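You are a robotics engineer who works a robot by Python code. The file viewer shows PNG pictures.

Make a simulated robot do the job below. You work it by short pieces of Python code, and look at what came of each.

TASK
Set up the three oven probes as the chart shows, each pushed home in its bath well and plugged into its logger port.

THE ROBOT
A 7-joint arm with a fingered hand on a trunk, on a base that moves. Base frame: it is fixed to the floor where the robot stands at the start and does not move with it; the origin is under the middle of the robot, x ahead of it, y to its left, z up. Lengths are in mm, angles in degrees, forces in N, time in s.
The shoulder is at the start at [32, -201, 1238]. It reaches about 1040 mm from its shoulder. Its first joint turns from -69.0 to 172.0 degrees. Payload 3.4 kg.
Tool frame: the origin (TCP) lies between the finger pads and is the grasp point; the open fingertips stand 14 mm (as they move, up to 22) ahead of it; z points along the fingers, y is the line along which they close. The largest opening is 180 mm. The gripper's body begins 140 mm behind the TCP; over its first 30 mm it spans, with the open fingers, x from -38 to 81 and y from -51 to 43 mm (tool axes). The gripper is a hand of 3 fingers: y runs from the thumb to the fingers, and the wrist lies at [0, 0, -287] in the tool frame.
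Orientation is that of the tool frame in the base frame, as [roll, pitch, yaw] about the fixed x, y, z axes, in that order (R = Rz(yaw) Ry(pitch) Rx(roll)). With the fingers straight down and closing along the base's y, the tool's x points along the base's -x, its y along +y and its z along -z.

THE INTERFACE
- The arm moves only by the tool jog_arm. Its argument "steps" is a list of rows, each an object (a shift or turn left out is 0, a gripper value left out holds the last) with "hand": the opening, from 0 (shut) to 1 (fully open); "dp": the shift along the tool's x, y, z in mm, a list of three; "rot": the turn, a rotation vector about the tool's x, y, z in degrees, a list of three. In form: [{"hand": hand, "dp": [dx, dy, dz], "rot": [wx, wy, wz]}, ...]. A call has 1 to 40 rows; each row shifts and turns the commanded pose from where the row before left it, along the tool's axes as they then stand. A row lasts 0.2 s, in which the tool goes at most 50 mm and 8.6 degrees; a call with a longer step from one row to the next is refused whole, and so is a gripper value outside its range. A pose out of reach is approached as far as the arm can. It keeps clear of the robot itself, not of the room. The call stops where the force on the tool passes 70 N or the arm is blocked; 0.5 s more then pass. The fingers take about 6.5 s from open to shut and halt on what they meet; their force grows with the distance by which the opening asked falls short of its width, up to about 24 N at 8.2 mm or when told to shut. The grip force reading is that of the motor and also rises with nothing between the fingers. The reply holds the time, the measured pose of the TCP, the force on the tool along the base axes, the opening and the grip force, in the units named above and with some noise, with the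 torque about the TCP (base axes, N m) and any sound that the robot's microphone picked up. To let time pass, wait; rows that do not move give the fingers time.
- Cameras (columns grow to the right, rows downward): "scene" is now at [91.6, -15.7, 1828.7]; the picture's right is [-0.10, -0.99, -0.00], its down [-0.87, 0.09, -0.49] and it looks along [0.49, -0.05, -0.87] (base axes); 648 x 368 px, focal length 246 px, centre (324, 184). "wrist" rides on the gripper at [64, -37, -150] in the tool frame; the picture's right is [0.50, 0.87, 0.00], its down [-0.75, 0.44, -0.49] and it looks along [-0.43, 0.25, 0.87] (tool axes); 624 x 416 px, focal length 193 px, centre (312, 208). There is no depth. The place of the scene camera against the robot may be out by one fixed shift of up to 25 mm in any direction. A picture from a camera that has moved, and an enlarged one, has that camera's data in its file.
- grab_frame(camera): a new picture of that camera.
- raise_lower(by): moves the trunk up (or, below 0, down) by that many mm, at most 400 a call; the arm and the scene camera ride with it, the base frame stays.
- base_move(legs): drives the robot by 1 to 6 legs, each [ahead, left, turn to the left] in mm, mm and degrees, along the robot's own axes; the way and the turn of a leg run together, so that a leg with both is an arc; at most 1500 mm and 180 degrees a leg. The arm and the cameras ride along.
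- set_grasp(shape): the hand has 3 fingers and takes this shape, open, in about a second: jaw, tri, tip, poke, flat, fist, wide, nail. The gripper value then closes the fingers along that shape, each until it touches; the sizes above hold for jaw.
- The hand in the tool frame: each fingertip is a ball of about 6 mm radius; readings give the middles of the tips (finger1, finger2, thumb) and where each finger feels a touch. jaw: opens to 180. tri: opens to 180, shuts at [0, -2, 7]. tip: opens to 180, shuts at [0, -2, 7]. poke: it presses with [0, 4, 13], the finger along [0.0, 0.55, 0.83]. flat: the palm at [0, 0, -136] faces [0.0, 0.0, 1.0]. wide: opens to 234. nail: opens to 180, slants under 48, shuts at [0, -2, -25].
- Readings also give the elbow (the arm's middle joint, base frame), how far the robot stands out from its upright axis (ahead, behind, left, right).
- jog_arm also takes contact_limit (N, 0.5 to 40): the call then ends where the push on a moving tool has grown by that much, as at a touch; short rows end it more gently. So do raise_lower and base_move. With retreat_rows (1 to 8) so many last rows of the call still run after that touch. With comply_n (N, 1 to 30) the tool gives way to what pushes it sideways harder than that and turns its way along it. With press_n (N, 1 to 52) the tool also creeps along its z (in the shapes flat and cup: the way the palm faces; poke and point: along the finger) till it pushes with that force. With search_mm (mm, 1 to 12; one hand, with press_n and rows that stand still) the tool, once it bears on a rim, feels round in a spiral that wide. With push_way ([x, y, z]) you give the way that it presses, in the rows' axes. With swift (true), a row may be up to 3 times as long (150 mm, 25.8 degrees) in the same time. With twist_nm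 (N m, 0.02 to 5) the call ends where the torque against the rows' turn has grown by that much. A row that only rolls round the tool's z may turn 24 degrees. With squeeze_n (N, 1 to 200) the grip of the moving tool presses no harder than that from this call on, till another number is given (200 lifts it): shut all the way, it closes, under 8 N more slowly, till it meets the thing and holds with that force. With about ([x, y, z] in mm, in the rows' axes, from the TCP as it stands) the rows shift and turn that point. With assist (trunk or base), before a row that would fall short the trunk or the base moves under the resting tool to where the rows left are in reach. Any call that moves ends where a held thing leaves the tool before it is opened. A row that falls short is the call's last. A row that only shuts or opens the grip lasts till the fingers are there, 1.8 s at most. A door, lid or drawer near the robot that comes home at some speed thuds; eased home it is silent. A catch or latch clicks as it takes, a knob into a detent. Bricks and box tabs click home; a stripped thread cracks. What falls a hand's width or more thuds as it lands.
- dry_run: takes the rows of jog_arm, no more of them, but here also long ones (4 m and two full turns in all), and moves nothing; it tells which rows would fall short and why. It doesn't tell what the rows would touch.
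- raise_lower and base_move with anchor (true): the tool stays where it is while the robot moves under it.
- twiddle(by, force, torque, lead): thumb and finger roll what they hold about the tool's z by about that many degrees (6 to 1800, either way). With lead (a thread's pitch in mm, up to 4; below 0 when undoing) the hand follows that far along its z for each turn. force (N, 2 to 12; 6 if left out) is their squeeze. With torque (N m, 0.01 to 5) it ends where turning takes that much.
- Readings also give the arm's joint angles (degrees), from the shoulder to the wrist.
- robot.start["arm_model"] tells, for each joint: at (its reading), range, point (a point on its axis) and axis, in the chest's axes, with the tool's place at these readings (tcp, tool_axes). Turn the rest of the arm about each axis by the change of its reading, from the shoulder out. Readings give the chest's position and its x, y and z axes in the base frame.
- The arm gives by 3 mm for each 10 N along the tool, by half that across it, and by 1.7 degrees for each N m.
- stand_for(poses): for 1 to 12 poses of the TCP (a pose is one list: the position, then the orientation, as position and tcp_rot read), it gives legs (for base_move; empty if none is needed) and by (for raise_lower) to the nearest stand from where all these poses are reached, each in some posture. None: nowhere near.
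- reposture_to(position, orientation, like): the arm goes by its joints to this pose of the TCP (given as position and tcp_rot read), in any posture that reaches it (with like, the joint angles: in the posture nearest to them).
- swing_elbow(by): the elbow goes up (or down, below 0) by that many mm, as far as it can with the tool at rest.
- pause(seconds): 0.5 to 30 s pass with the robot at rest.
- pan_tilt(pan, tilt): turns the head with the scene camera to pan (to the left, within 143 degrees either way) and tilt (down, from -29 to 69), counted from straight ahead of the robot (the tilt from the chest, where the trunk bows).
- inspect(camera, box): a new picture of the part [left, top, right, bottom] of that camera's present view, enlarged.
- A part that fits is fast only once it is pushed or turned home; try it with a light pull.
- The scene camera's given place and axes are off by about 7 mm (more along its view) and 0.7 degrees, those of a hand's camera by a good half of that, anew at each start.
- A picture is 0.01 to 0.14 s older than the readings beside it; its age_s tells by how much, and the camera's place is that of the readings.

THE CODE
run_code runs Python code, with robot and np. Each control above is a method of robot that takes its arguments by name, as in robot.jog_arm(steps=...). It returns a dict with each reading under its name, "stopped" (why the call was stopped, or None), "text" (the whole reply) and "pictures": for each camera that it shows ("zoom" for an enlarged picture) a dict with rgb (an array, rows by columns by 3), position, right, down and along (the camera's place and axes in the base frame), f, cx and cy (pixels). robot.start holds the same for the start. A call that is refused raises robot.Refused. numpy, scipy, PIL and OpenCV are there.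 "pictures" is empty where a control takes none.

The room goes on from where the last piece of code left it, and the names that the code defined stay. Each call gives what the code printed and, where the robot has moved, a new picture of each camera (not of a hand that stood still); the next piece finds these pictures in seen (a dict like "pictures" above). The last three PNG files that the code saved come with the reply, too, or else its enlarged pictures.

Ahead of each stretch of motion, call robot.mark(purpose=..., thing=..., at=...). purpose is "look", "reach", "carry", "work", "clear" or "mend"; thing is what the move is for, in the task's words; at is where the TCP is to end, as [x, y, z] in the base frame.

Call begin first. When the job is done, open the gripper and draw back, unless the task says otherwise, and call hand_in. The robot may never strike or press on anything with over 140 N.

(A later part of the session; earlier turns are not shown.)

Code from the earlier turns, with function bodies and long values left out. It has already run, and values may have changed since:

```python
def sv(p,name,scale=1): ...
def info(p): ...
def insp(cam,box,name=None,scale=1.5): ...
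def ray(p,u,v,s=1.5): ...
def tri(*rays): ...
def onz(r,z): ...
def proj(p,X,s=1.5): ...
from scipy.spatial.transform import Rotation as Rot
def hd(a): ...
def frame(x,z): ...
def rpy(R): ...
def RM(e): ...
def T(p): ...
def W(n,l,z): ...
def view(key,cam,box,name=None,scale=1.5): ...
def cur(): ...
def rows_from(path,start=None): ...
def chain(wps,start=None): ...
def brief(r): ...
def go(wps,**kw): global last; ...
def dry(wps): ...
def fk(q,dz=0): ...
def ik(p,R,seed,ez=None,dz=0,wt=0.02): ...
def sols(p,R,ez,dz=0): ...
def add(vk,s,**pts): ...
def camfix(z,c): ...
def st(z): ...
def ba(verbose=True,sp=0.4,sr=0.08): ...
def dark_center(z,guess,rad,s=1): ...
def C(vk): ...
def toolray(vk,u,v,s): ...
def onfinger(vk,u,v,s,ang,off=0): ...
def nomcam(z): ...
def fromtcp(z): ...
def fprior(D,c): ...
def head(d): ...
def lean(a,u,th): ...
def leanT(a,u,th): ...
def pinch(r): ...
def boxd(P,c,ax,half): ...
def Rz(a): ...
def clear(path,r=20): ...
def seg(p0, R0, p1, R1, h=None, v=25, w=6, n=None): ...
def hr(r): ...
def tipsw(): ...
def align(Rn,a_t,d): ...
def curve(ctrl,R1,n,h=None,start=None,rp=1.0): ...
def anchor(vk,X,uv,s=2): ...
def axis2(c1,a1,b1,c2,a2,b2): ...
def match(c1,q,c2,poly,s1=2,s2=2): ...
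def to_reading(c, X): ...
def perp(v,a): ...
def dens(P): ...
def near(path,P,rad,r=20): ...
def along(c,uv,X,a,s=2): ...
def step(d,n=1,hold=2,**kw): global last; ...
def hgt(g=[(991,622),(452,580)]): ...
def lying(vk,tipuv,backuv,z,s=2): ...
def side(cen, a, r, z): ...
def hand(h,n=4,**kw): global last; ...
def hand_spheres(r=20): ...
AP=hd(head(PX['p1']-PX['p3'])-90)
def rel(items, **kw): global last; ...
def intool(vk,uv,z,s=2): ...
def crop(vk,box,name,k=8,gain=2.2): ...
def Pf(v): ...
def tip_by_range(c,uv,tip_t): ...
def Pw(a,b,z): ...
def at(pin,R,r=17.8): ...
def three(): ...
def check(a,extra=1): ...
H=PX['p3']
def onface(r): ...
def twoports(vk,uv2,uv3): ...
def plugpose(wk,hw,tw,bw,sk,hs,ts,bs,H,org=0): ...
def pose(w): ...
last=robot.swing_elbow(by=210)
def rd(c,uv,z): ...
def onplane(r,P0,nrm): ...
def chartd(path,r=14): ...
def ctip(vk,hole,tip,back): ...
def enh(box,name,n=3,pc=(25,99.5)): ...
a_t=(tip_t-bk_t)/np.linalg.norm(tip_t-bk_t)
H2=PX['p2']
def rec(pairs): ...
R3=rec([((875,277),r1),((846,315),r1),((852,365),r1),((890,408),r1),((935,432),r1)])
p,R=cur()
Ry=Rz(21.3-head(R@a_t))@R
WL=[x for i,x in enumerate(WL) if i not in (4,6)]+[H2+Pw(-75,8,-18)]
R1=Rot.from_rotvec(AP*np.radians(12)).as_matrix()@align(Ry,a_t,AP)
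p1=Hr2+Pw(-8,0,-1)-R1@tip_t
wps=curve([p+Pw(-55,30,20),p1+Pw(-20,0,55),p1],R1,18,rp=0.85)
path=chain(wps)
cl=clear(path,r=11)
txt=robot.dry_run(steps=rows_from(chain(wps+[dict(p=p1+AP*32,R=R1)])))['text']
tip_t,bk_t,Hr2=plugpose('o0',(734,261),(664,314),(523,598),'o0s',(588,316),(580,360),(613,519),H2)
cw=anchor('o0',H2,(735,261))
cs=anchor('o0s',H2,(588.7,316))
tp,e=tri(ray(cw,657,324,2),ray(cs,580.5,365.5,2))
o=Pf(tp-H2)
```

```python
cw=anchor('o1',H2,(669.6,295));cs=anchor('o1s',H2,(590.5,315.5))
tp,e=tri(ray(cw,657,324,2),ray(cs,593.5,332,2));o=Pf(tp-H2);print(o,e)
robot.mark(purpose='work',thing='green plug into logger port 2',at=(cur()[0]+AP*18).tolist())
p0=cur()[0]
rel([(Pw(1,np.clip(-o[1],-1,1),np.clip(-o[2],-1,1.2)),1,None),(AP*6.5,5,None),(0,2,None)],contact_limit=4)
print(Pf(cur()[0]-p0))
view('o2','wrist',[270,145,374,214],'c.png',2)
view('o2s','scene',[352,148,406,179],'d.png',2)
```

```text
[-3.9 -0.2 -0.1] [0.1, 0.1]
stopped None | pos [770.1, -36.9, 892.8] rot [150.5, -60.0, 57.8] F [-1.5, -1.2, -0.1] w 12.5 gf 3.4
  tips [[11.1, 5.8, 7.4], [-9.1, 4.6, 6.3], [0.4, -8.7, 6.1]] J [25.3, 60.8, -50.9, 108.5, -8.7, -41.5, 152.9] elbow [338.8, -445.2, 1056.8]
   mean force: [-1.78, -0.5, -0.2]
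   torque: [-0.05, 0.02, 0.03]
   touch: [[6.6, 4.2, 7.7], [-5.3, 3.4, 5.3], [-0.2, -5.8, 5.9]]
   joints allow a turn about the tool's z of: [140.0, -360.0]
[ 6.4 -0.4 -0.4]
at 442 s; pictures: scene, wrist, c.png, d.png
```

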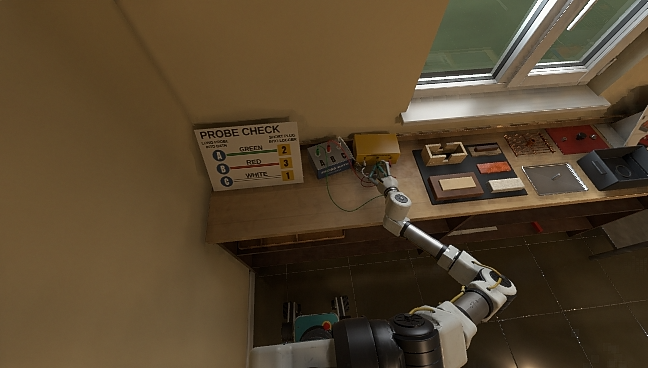

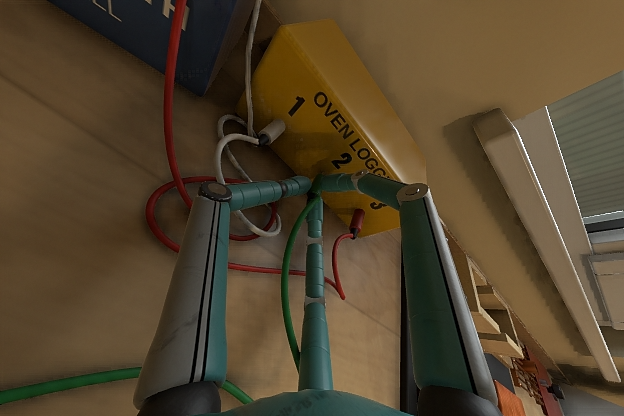

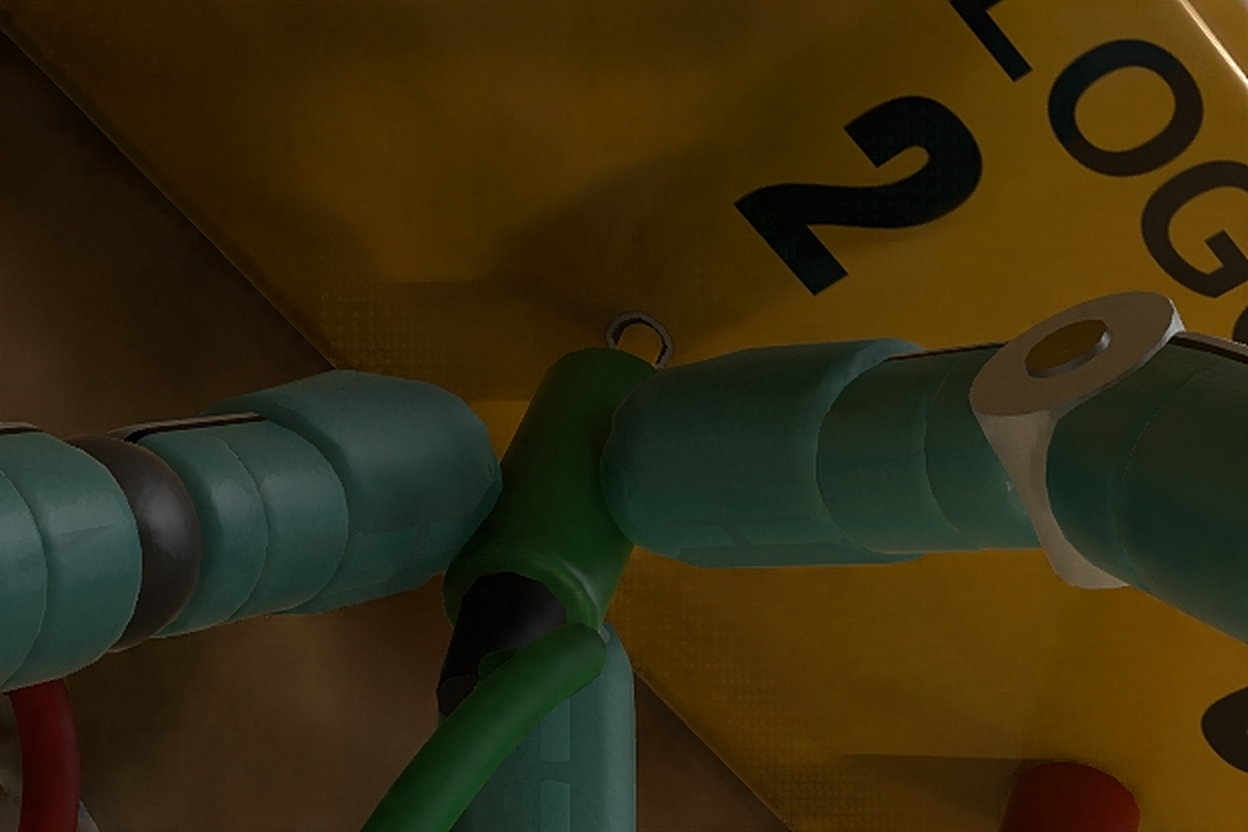

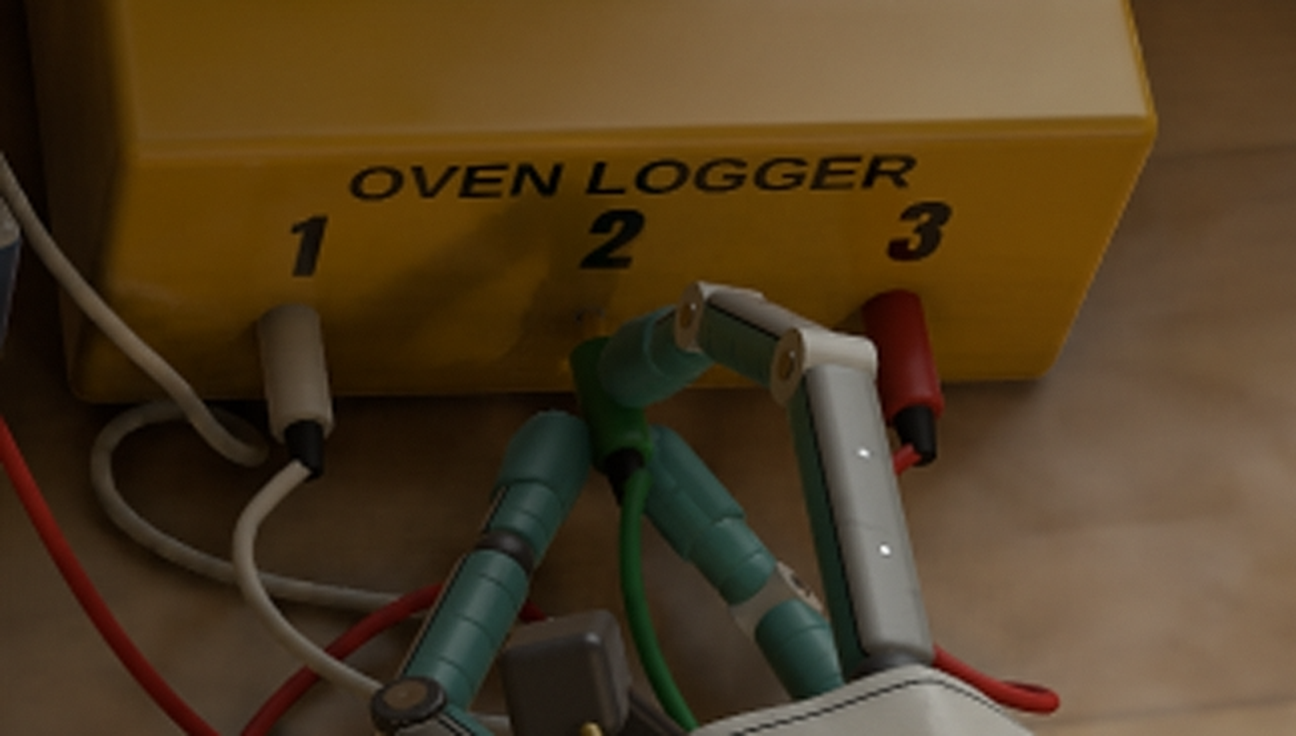

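```python
rel([(Pw(1.5,0,-1.2),2,2),(0,2,None)],squeeze_n=8.5)
if three():
  for i in range(9):
    F=-step(AP*2.5,n=2,hold=1)@AP
    if last.get('heard') or F>15 or last['stopped'] or not three(): break
brief(last);print(Pf(cur()[0]-p0))
view('o3','wrist',[270,145,374,214],'c.png',2)
view('o3s','scene',[352,148,406,179],'d.png',2)
```

```text
stopped None | pos [770.9, -36.1, 893.2] rot [150.3, -59.9, 58.0] F [-3.2, -1.1, 1.9] w 11.4 gf 8.5
  tips [[10.4, 5.4, 5.5], [-8.7, 4.7, 7.7], [0.4, -8.7, 6.1]] J [25.4, 60.5, -50.9, 108.0, -8.9, -41.2, 152.9] elbow [337.6, -445.2, 1055.6]
   mean force: [-3.07, -1.21, 1.02]
   torque: [-0.03, -0.01, 0.04]
   touch: [[7.3, 3.5, 7.6], [-5.3, 1.9, 5.5], [-0.2, -6.4, 6.2]]
   joints allow a turn about the tool's z of: [140.0, -360.0]
[ 675.8 -374.9  894.4] F [-2.4, -1.0, 0.8] gf 8.2 w 11.3 None None
[ 677.3 -374.4  892.1] F [-4.5, -2.7, 0.7] gf 8.9 w 11.3 None None
[ 679.6 -375.   892.6] F [-7.3, -2.7, 1.7] gf 8.4 w 11.4 None None
[ 681.7 -374.9  892.1] F [-10.6, -4.6, 1.7] gf 8.8 w 11.6 None None
[ 684.1 -376.2  893.1] F [-7.6, -2.8, 1.0] gf 8.2 w 11.5 snap None
stopped None | pos [780.0, -32.8, 893.1] rot [150.4, -60.0, 57.9] F [-7.6, -2.8, 1.0] w 11.5 gf 8.2
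  tips [[9.4, 5.5, 5.9], [-8.1, 3.5, 7.5], [0.4, -8.7, 6.1]] J [26.8, 59.3, -51.2, 106.2, -7.6, -40.7, 151.4] elbow [341.9, -437.1, 1054.8]
   torque: [0.0, 0.0, -0.01]
   touch: [[6.9, 4.0, 8.2], [-6.1, 2.0, 6.0], [0.0, -6.1, 6.3]]
   joints allow a turn about the tool's z of: [140.0, -360.0]
   heard: snap
[17.1 -0.2 -0.1]
at 446 s; pictures: scene, wrist, c.png, d.png
```

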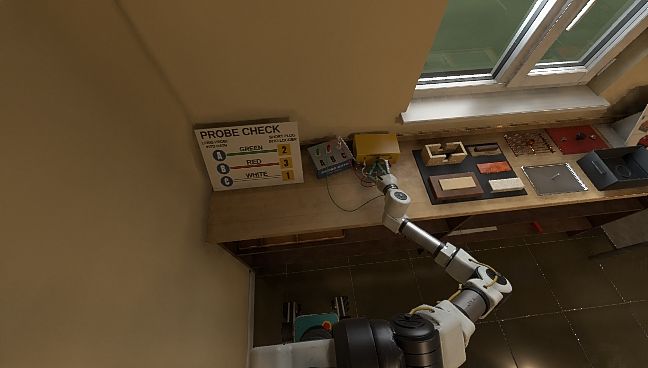

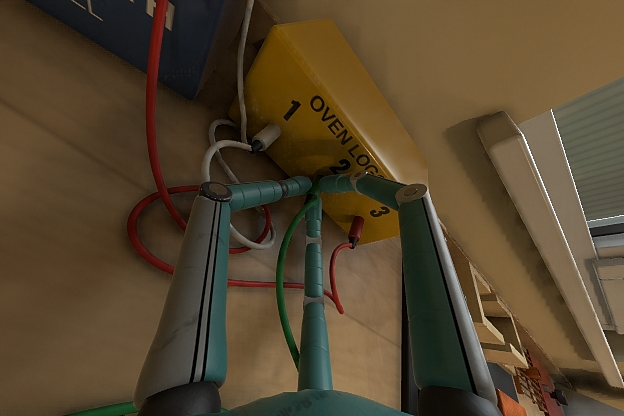

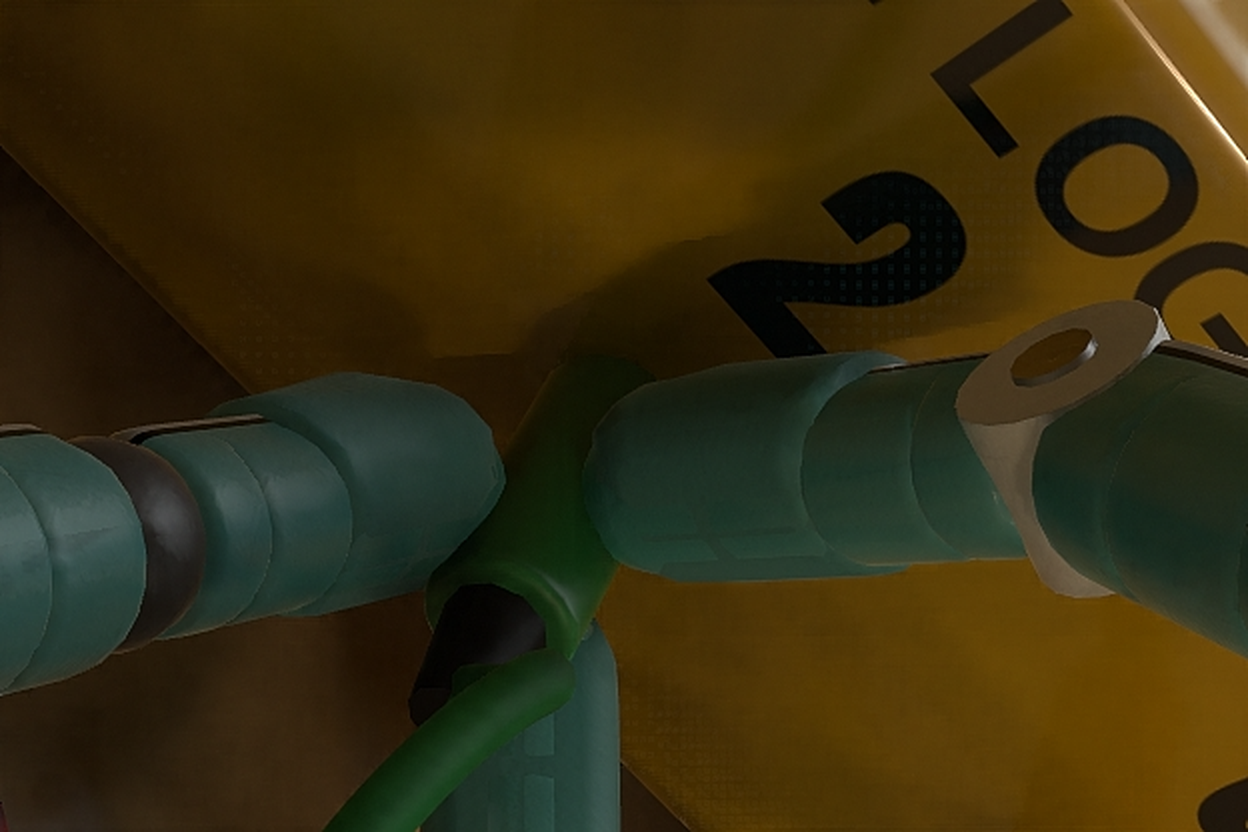

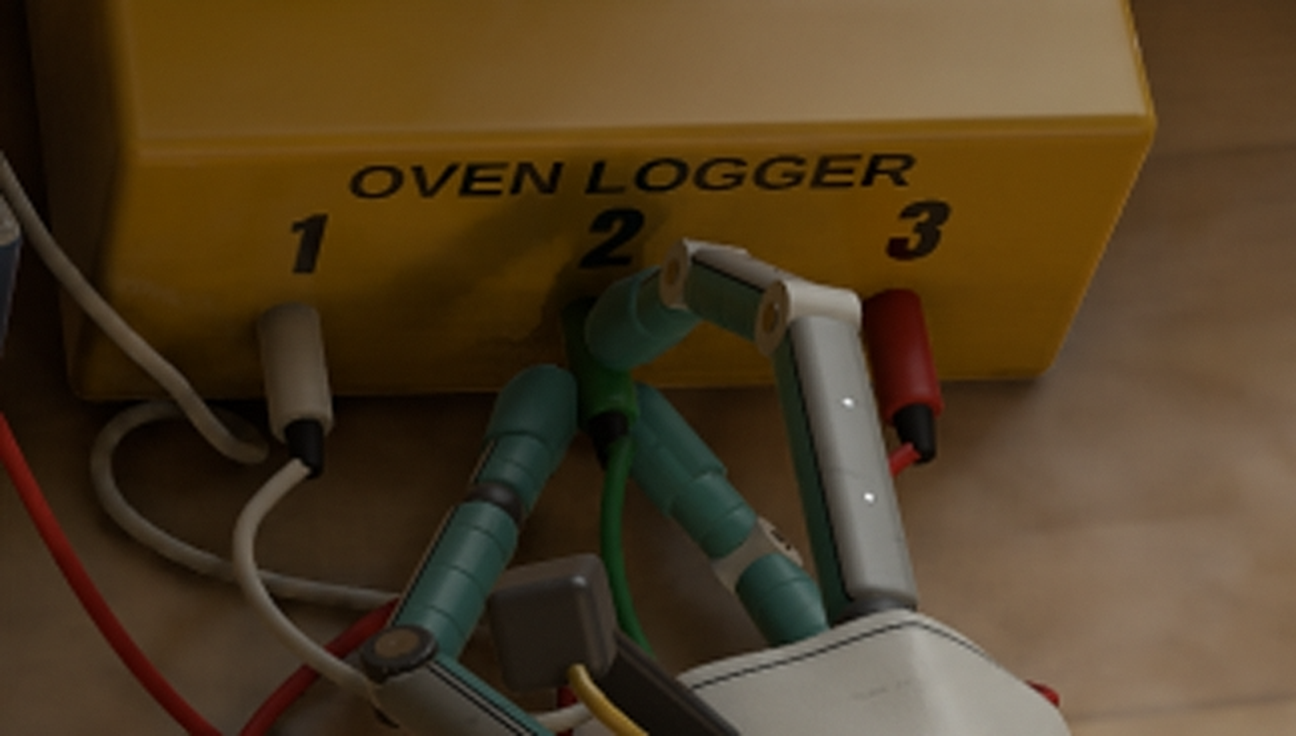

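```python
F=-step(AP*3.5,n=2,hold=3)@AP;x0=cur()[0]@AP
F=-step(-AP*max(F-2,1)*0.55,n=3,hold=2)@AP
for i in range(6):
    if F<-1.5 or x0-cur()[0]@AP>6.5 or last.get('heard'): break
    F=-step(-AP*max(1.2,F*0.55),hold=3)@AP
print('pull',-F,Pf(np.array(last['mean force'])));brief(last)
view('o4','wrist',[270,145,374,214],'c.png',2)
view('o4s','scene',[352,148,406,179],'d.png',2)
```

```text
[ 686.4 -375.5  893.3] F [-11.57, -5.86, 1.41] gf 9.0 w 11.7 None None
[ 684.7 -376.1  891.9] F [-3.08, -2.12, 1.77] gf 8.4 w 11.4 None None
[ 683.4 -376.6  893.2] F [0.23, 0.14, -0.61] gf 5.9 w 10.7 None None
[ 683.  -376.3  893. ] F [2.76, 1.05, 0.19] gf 8.7 w 10.8 None None
pull 2.9528678985940875 [ 3.  -0.   0.2]
stopped None | pos [779.1, -33.4, 893.0] rot [150.3, -60.0, 57.9] F [3.3, 1.9, -0.3] w 10.8 gf 8.7
  tips [[10.3, 5.8, 6.3], [-8.7, 4.2, 7.2], [0.5, -9.9, 6.4]] J [26.0, 59.4, -50.6, 106.8, -8.1, -41.0, 151.6] elbow [338.6, -439.1, 1050.4]
   mean force: [2.76, 1.05, 0.19]
   torque: [0.03, -0.05, -0.02]
   touch: [[7.2, 4.1, 7.5], [-5.0, 2.7, 5.9], [0.1, -6.0, 5.7]]
   joints allow a turn about the tool's z of: [140.0, -360.0]
at 450 s; pictures: scene, wrist, c.png, d.png
```

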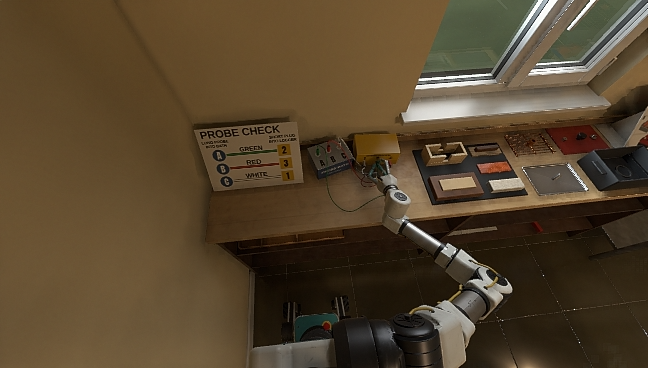

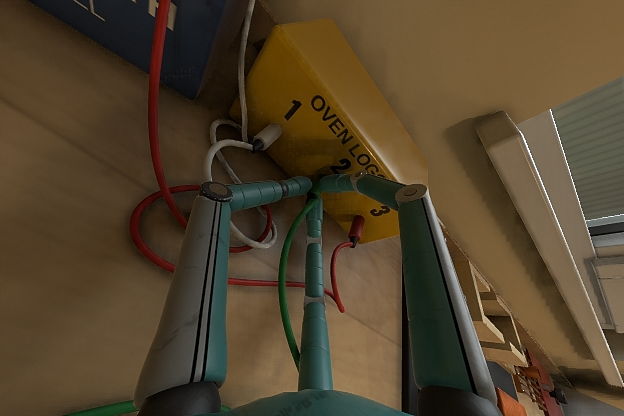

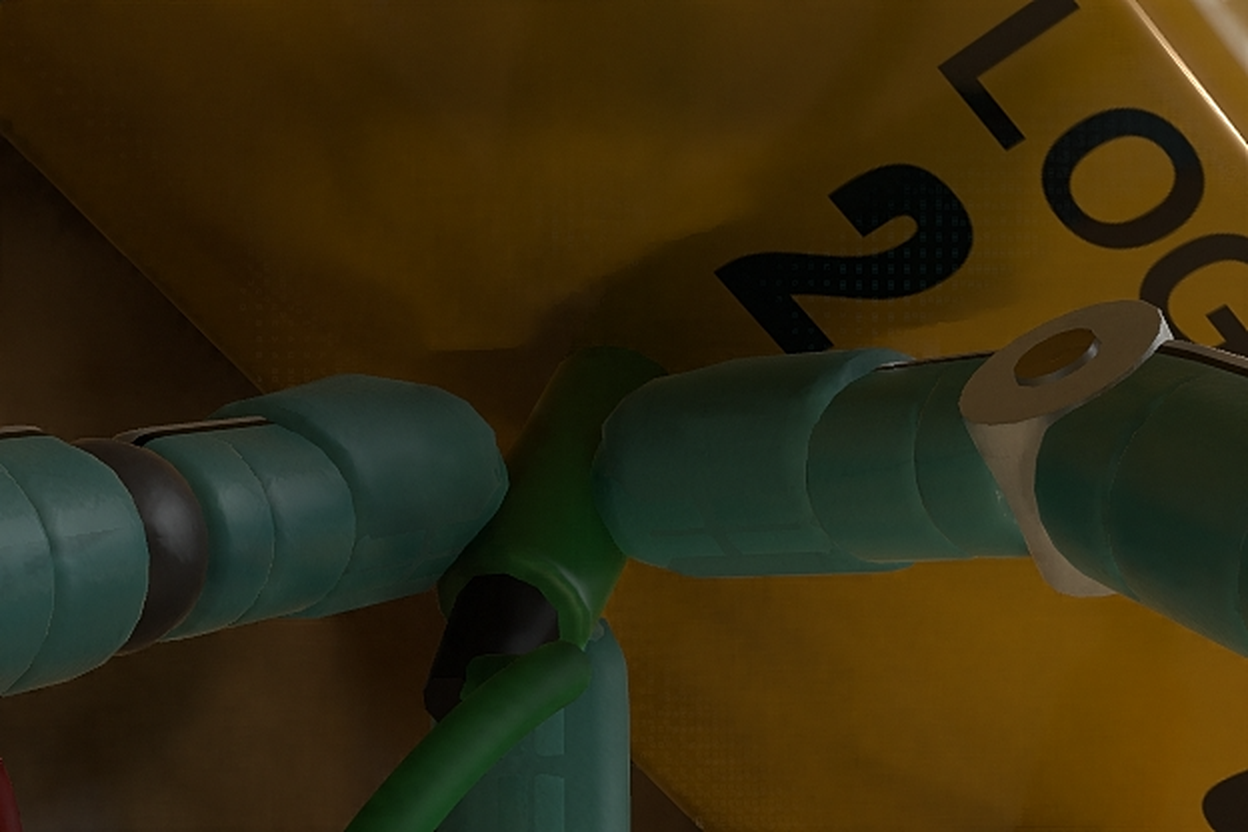

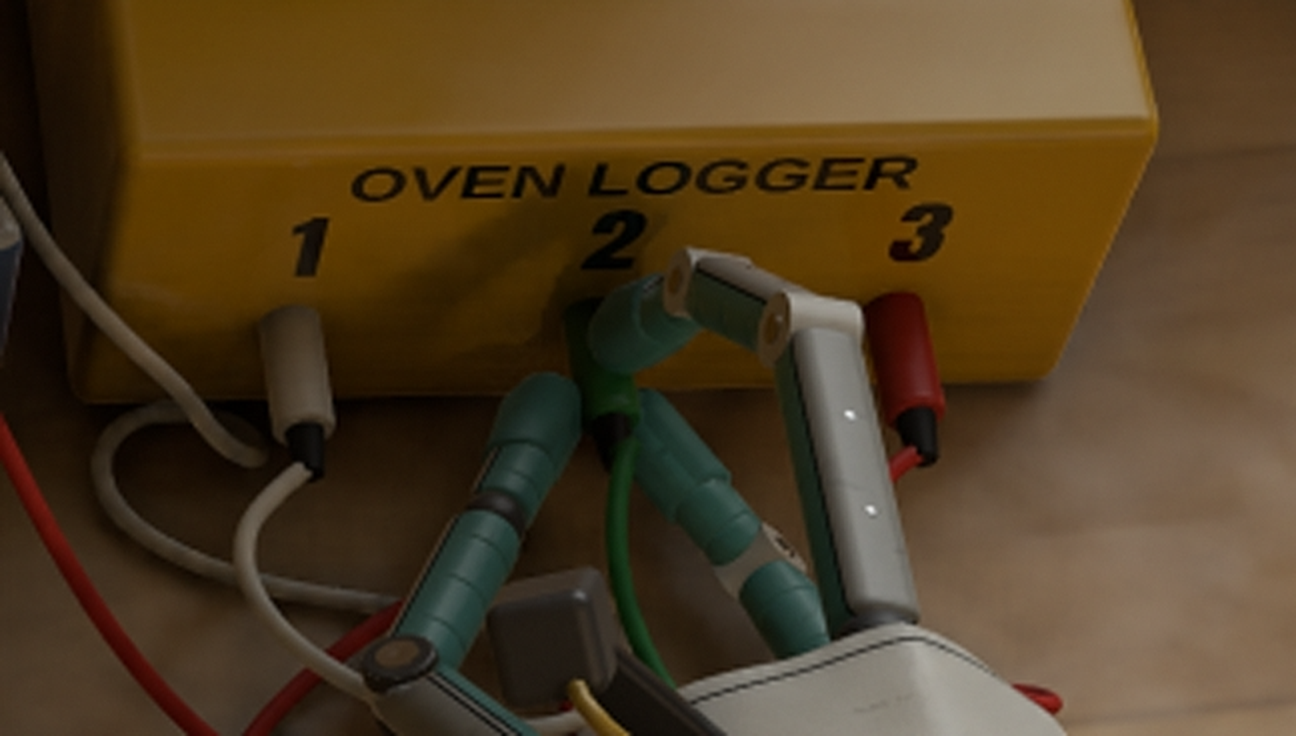

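```python
robot.mark(purpose='clear',thing='green plug in port 2',at=(cur()[0]+Pw(-150,-60,150)).tolist())
rel([(AP*1,1,24),(-AP*1,2,None),(Pw(-2,-2,13),2,None),(Pw(-12,-4,47),3,None)],squeeze_n=2.7)
if not last['stopped'] and not last.get('heard') and not last.get('touch') and np.linalg.norm(last['contact_force'])<2:
    p,R=cur();wps=curve([p+Pw(-35,-10,65),p+Pw(-136,-54,90)],R,9,h=60/180)
    txt=robot.dry_run(steps=rows_from(chain(wps)))['text'];print(txt)
view('z0','scene',[335,140,416,196],'a.png',2)
```

```text
stopped None | pos [765.6, -43.7, 952.0] rot [150.5, -60.0, 57.8] F [0.1, 0.4, 0.5] w 23.9 gf 0.0
  tips [[15.8, 8.7, 8.7], [-16.1, 9.1, 7.0], [0.5, -18.8, 6.9]] J [28.0, 65.4, -48.9, 115.7, -0.4, -45.8, 148.6] elbow [342.4, -460.9, 1088.1]
   torque: [0.02, 0.0, 0.02]
   joints allow a turn about the tool's z of: [140.0, -360.0]
every row is in reach
fingertips at the last pose, as now bent (base frame): [[676.0, -141.0, 1055.0], [666.0, -155.0, 1028.0], [656.0, -125.0, 1034.0]]
at 453 s; pictures: scene, wrist, a.png
```

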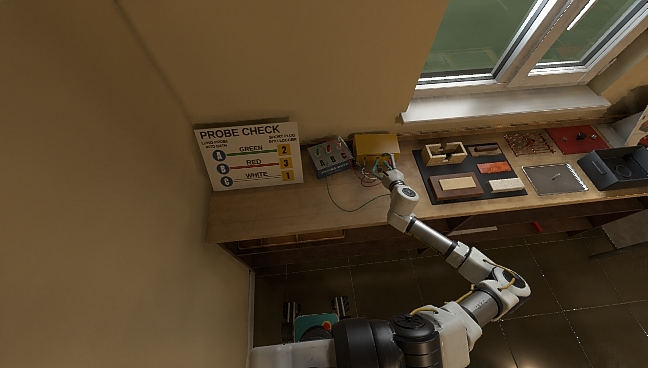

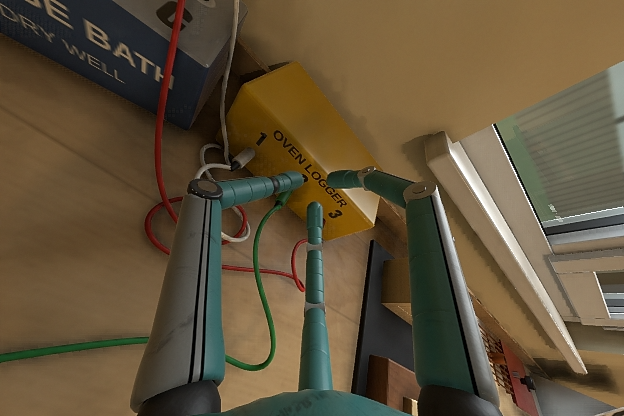

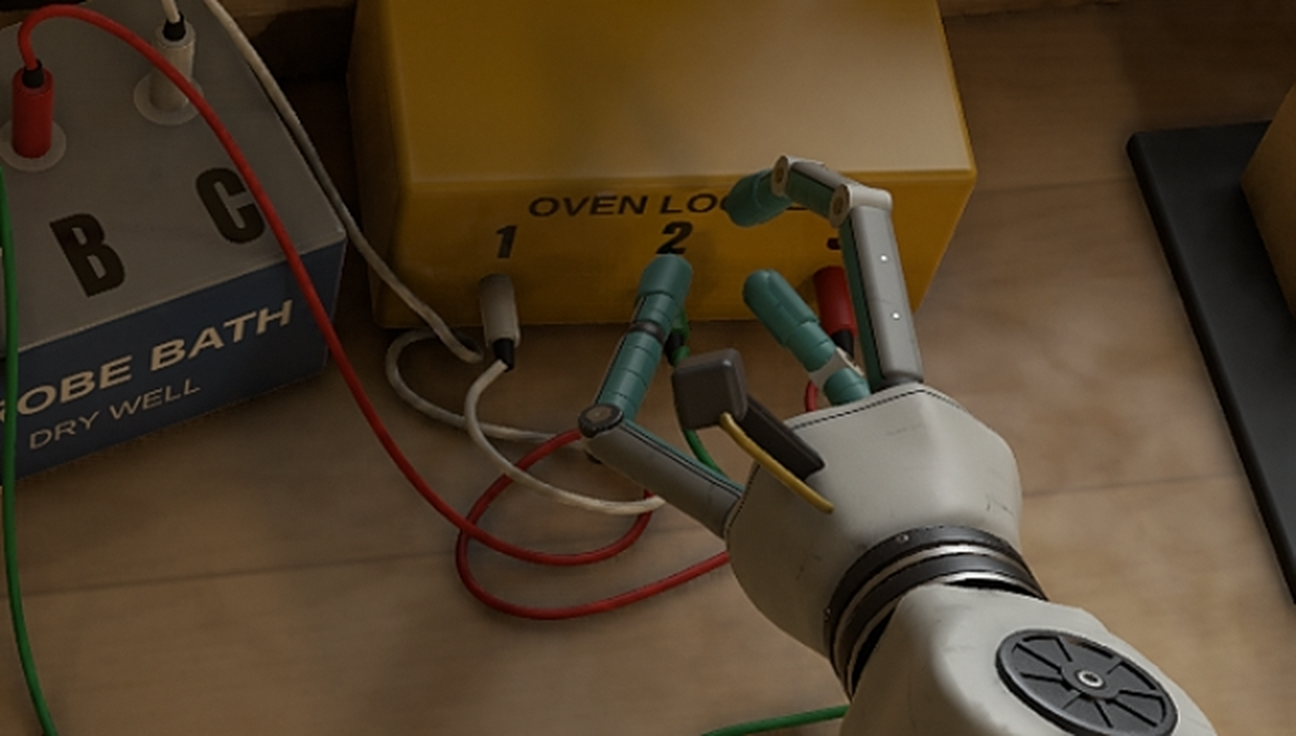

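```python
for w in wps: w['h']=0.5
go(wps)
view('z1','scene',[190,112,406,222],'a.png',2)
view('z2','scene',[348,145,402,176],'b.png',2)
view('z3','scene',[304,132,358,163],'c.png',2)
```

```text
9 rows
stopped None | pos [660.4, -141.1, 1041.6] rot [150.6, -59.9, 57.8] F [-0.2, 0.5, -0.4] w 89.3 gf 0.0
  tips [[44.5, 24.9, 7.9], [-43.5, 26.4, 7.7], [0.6, -51.3, 7.8]] J [50.1, 99.4, -78.0, 137.8, -6.9, -40.1, 171.6] elbow [255.1, -550.7, 1266.2]
   torque: [0.0, -0.01, 0.0]
   joints allow a turn about the tool's z of: [0.0, -360.0]
at 455 s; pictures: scene, wrist, a.png, b.png, c.png
```

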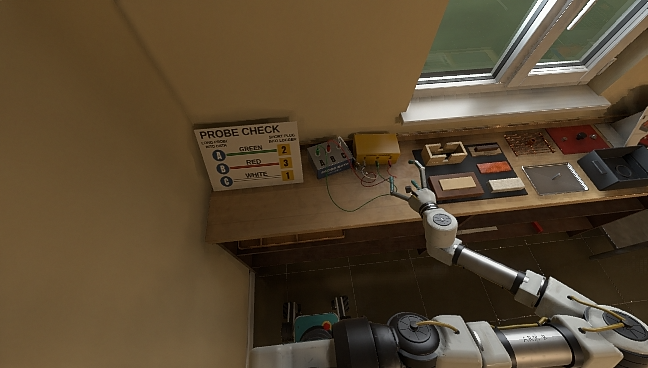

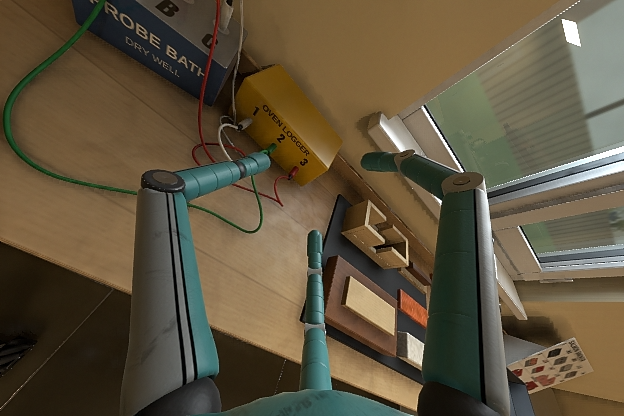

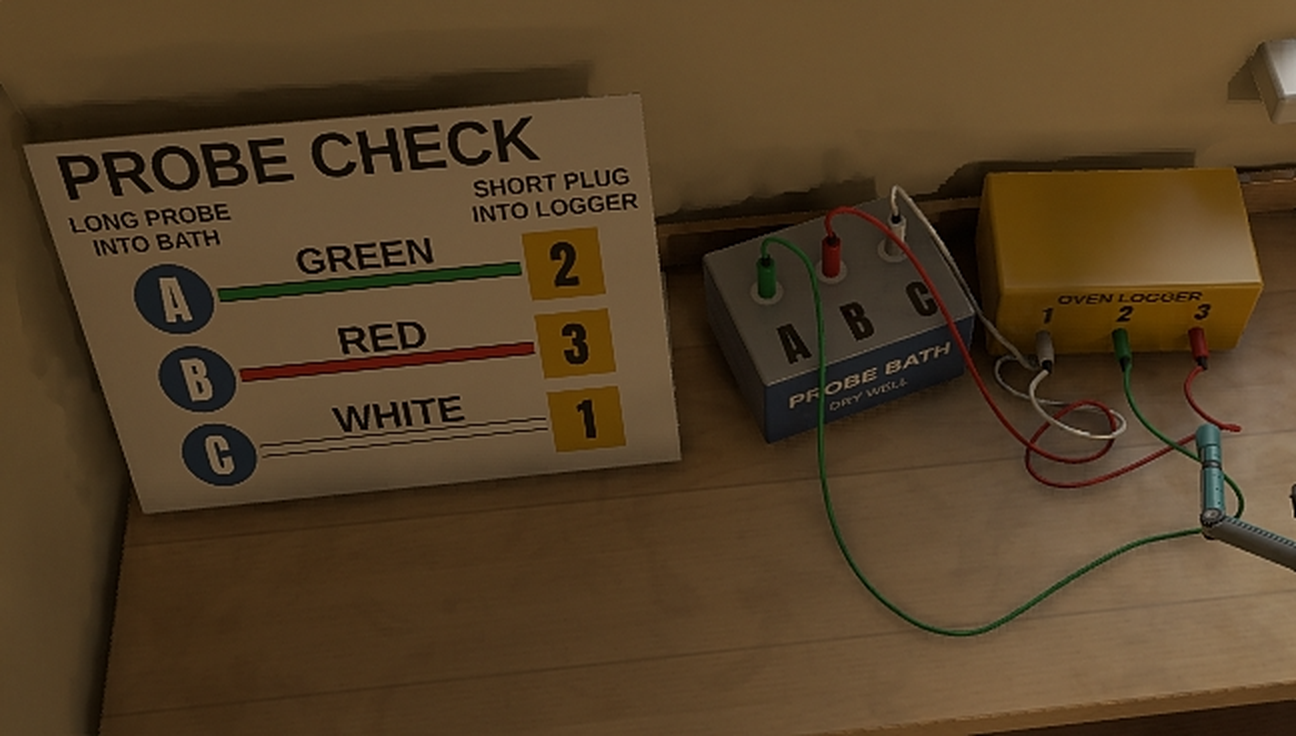

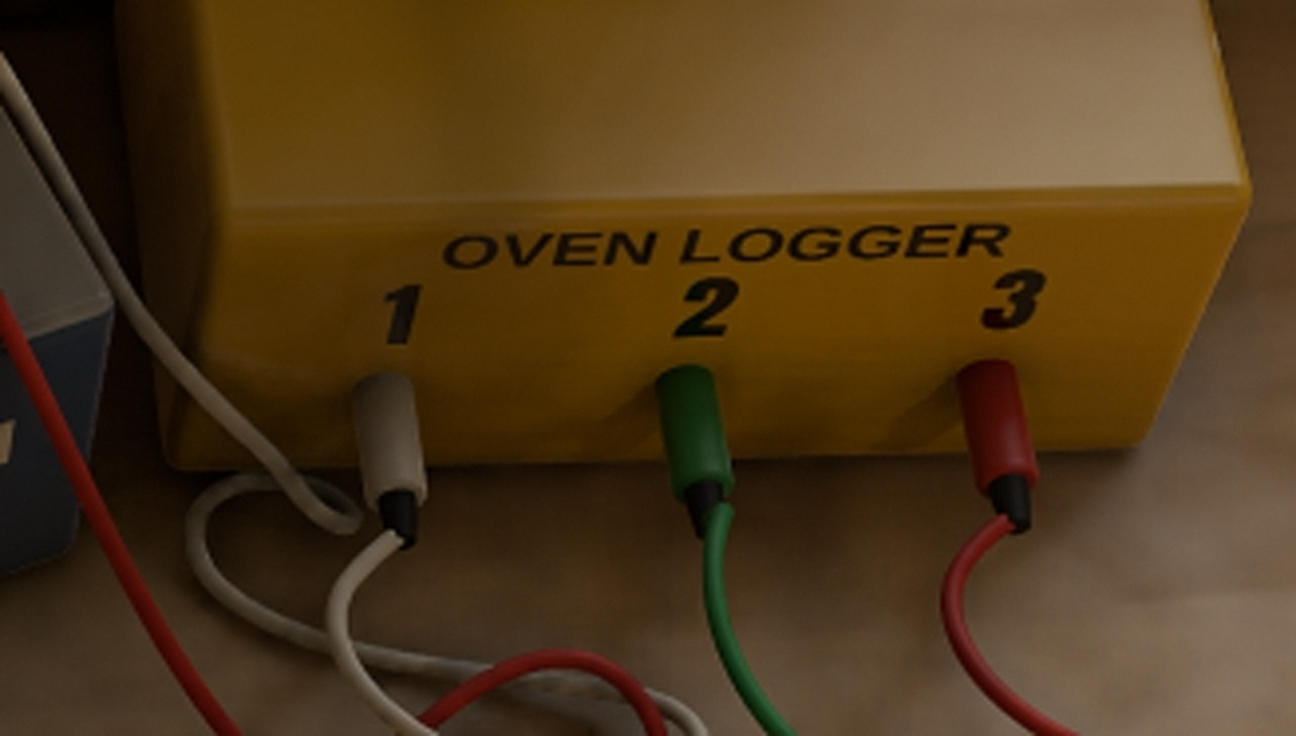

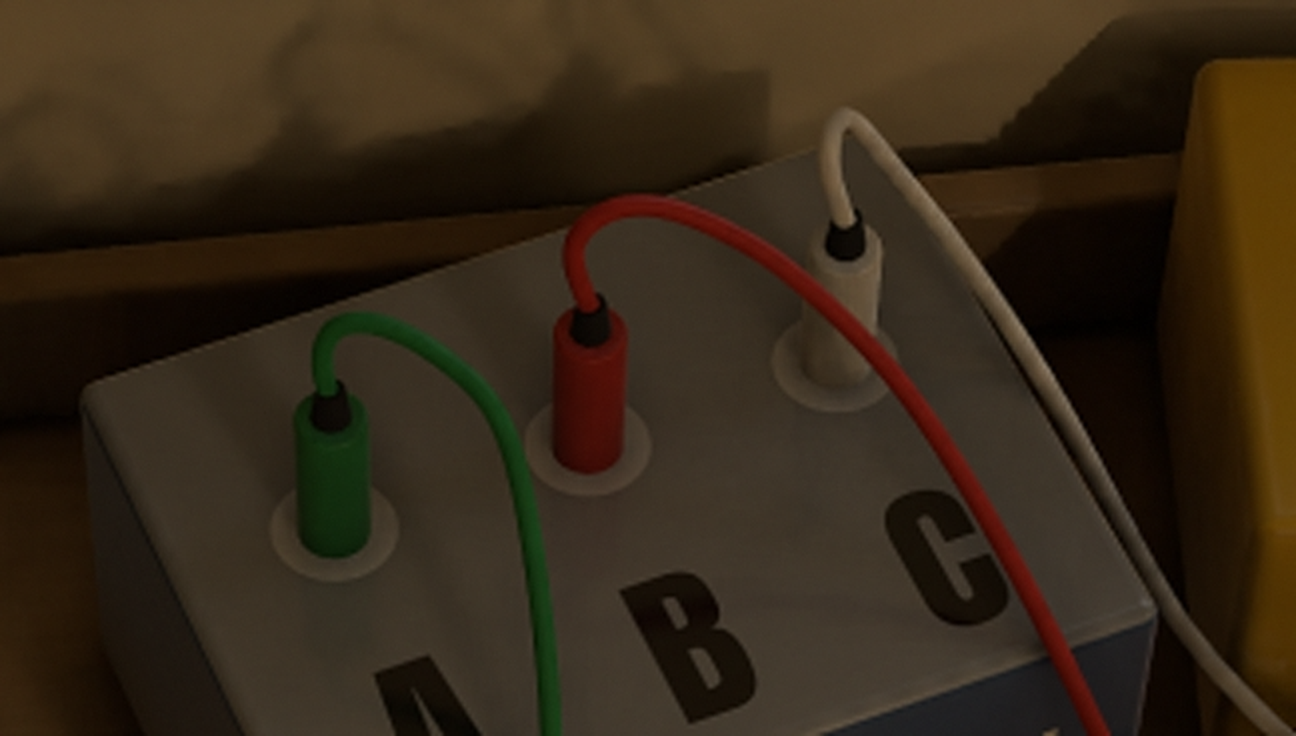

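Request:
hand_in()

```text
Handed in.
```

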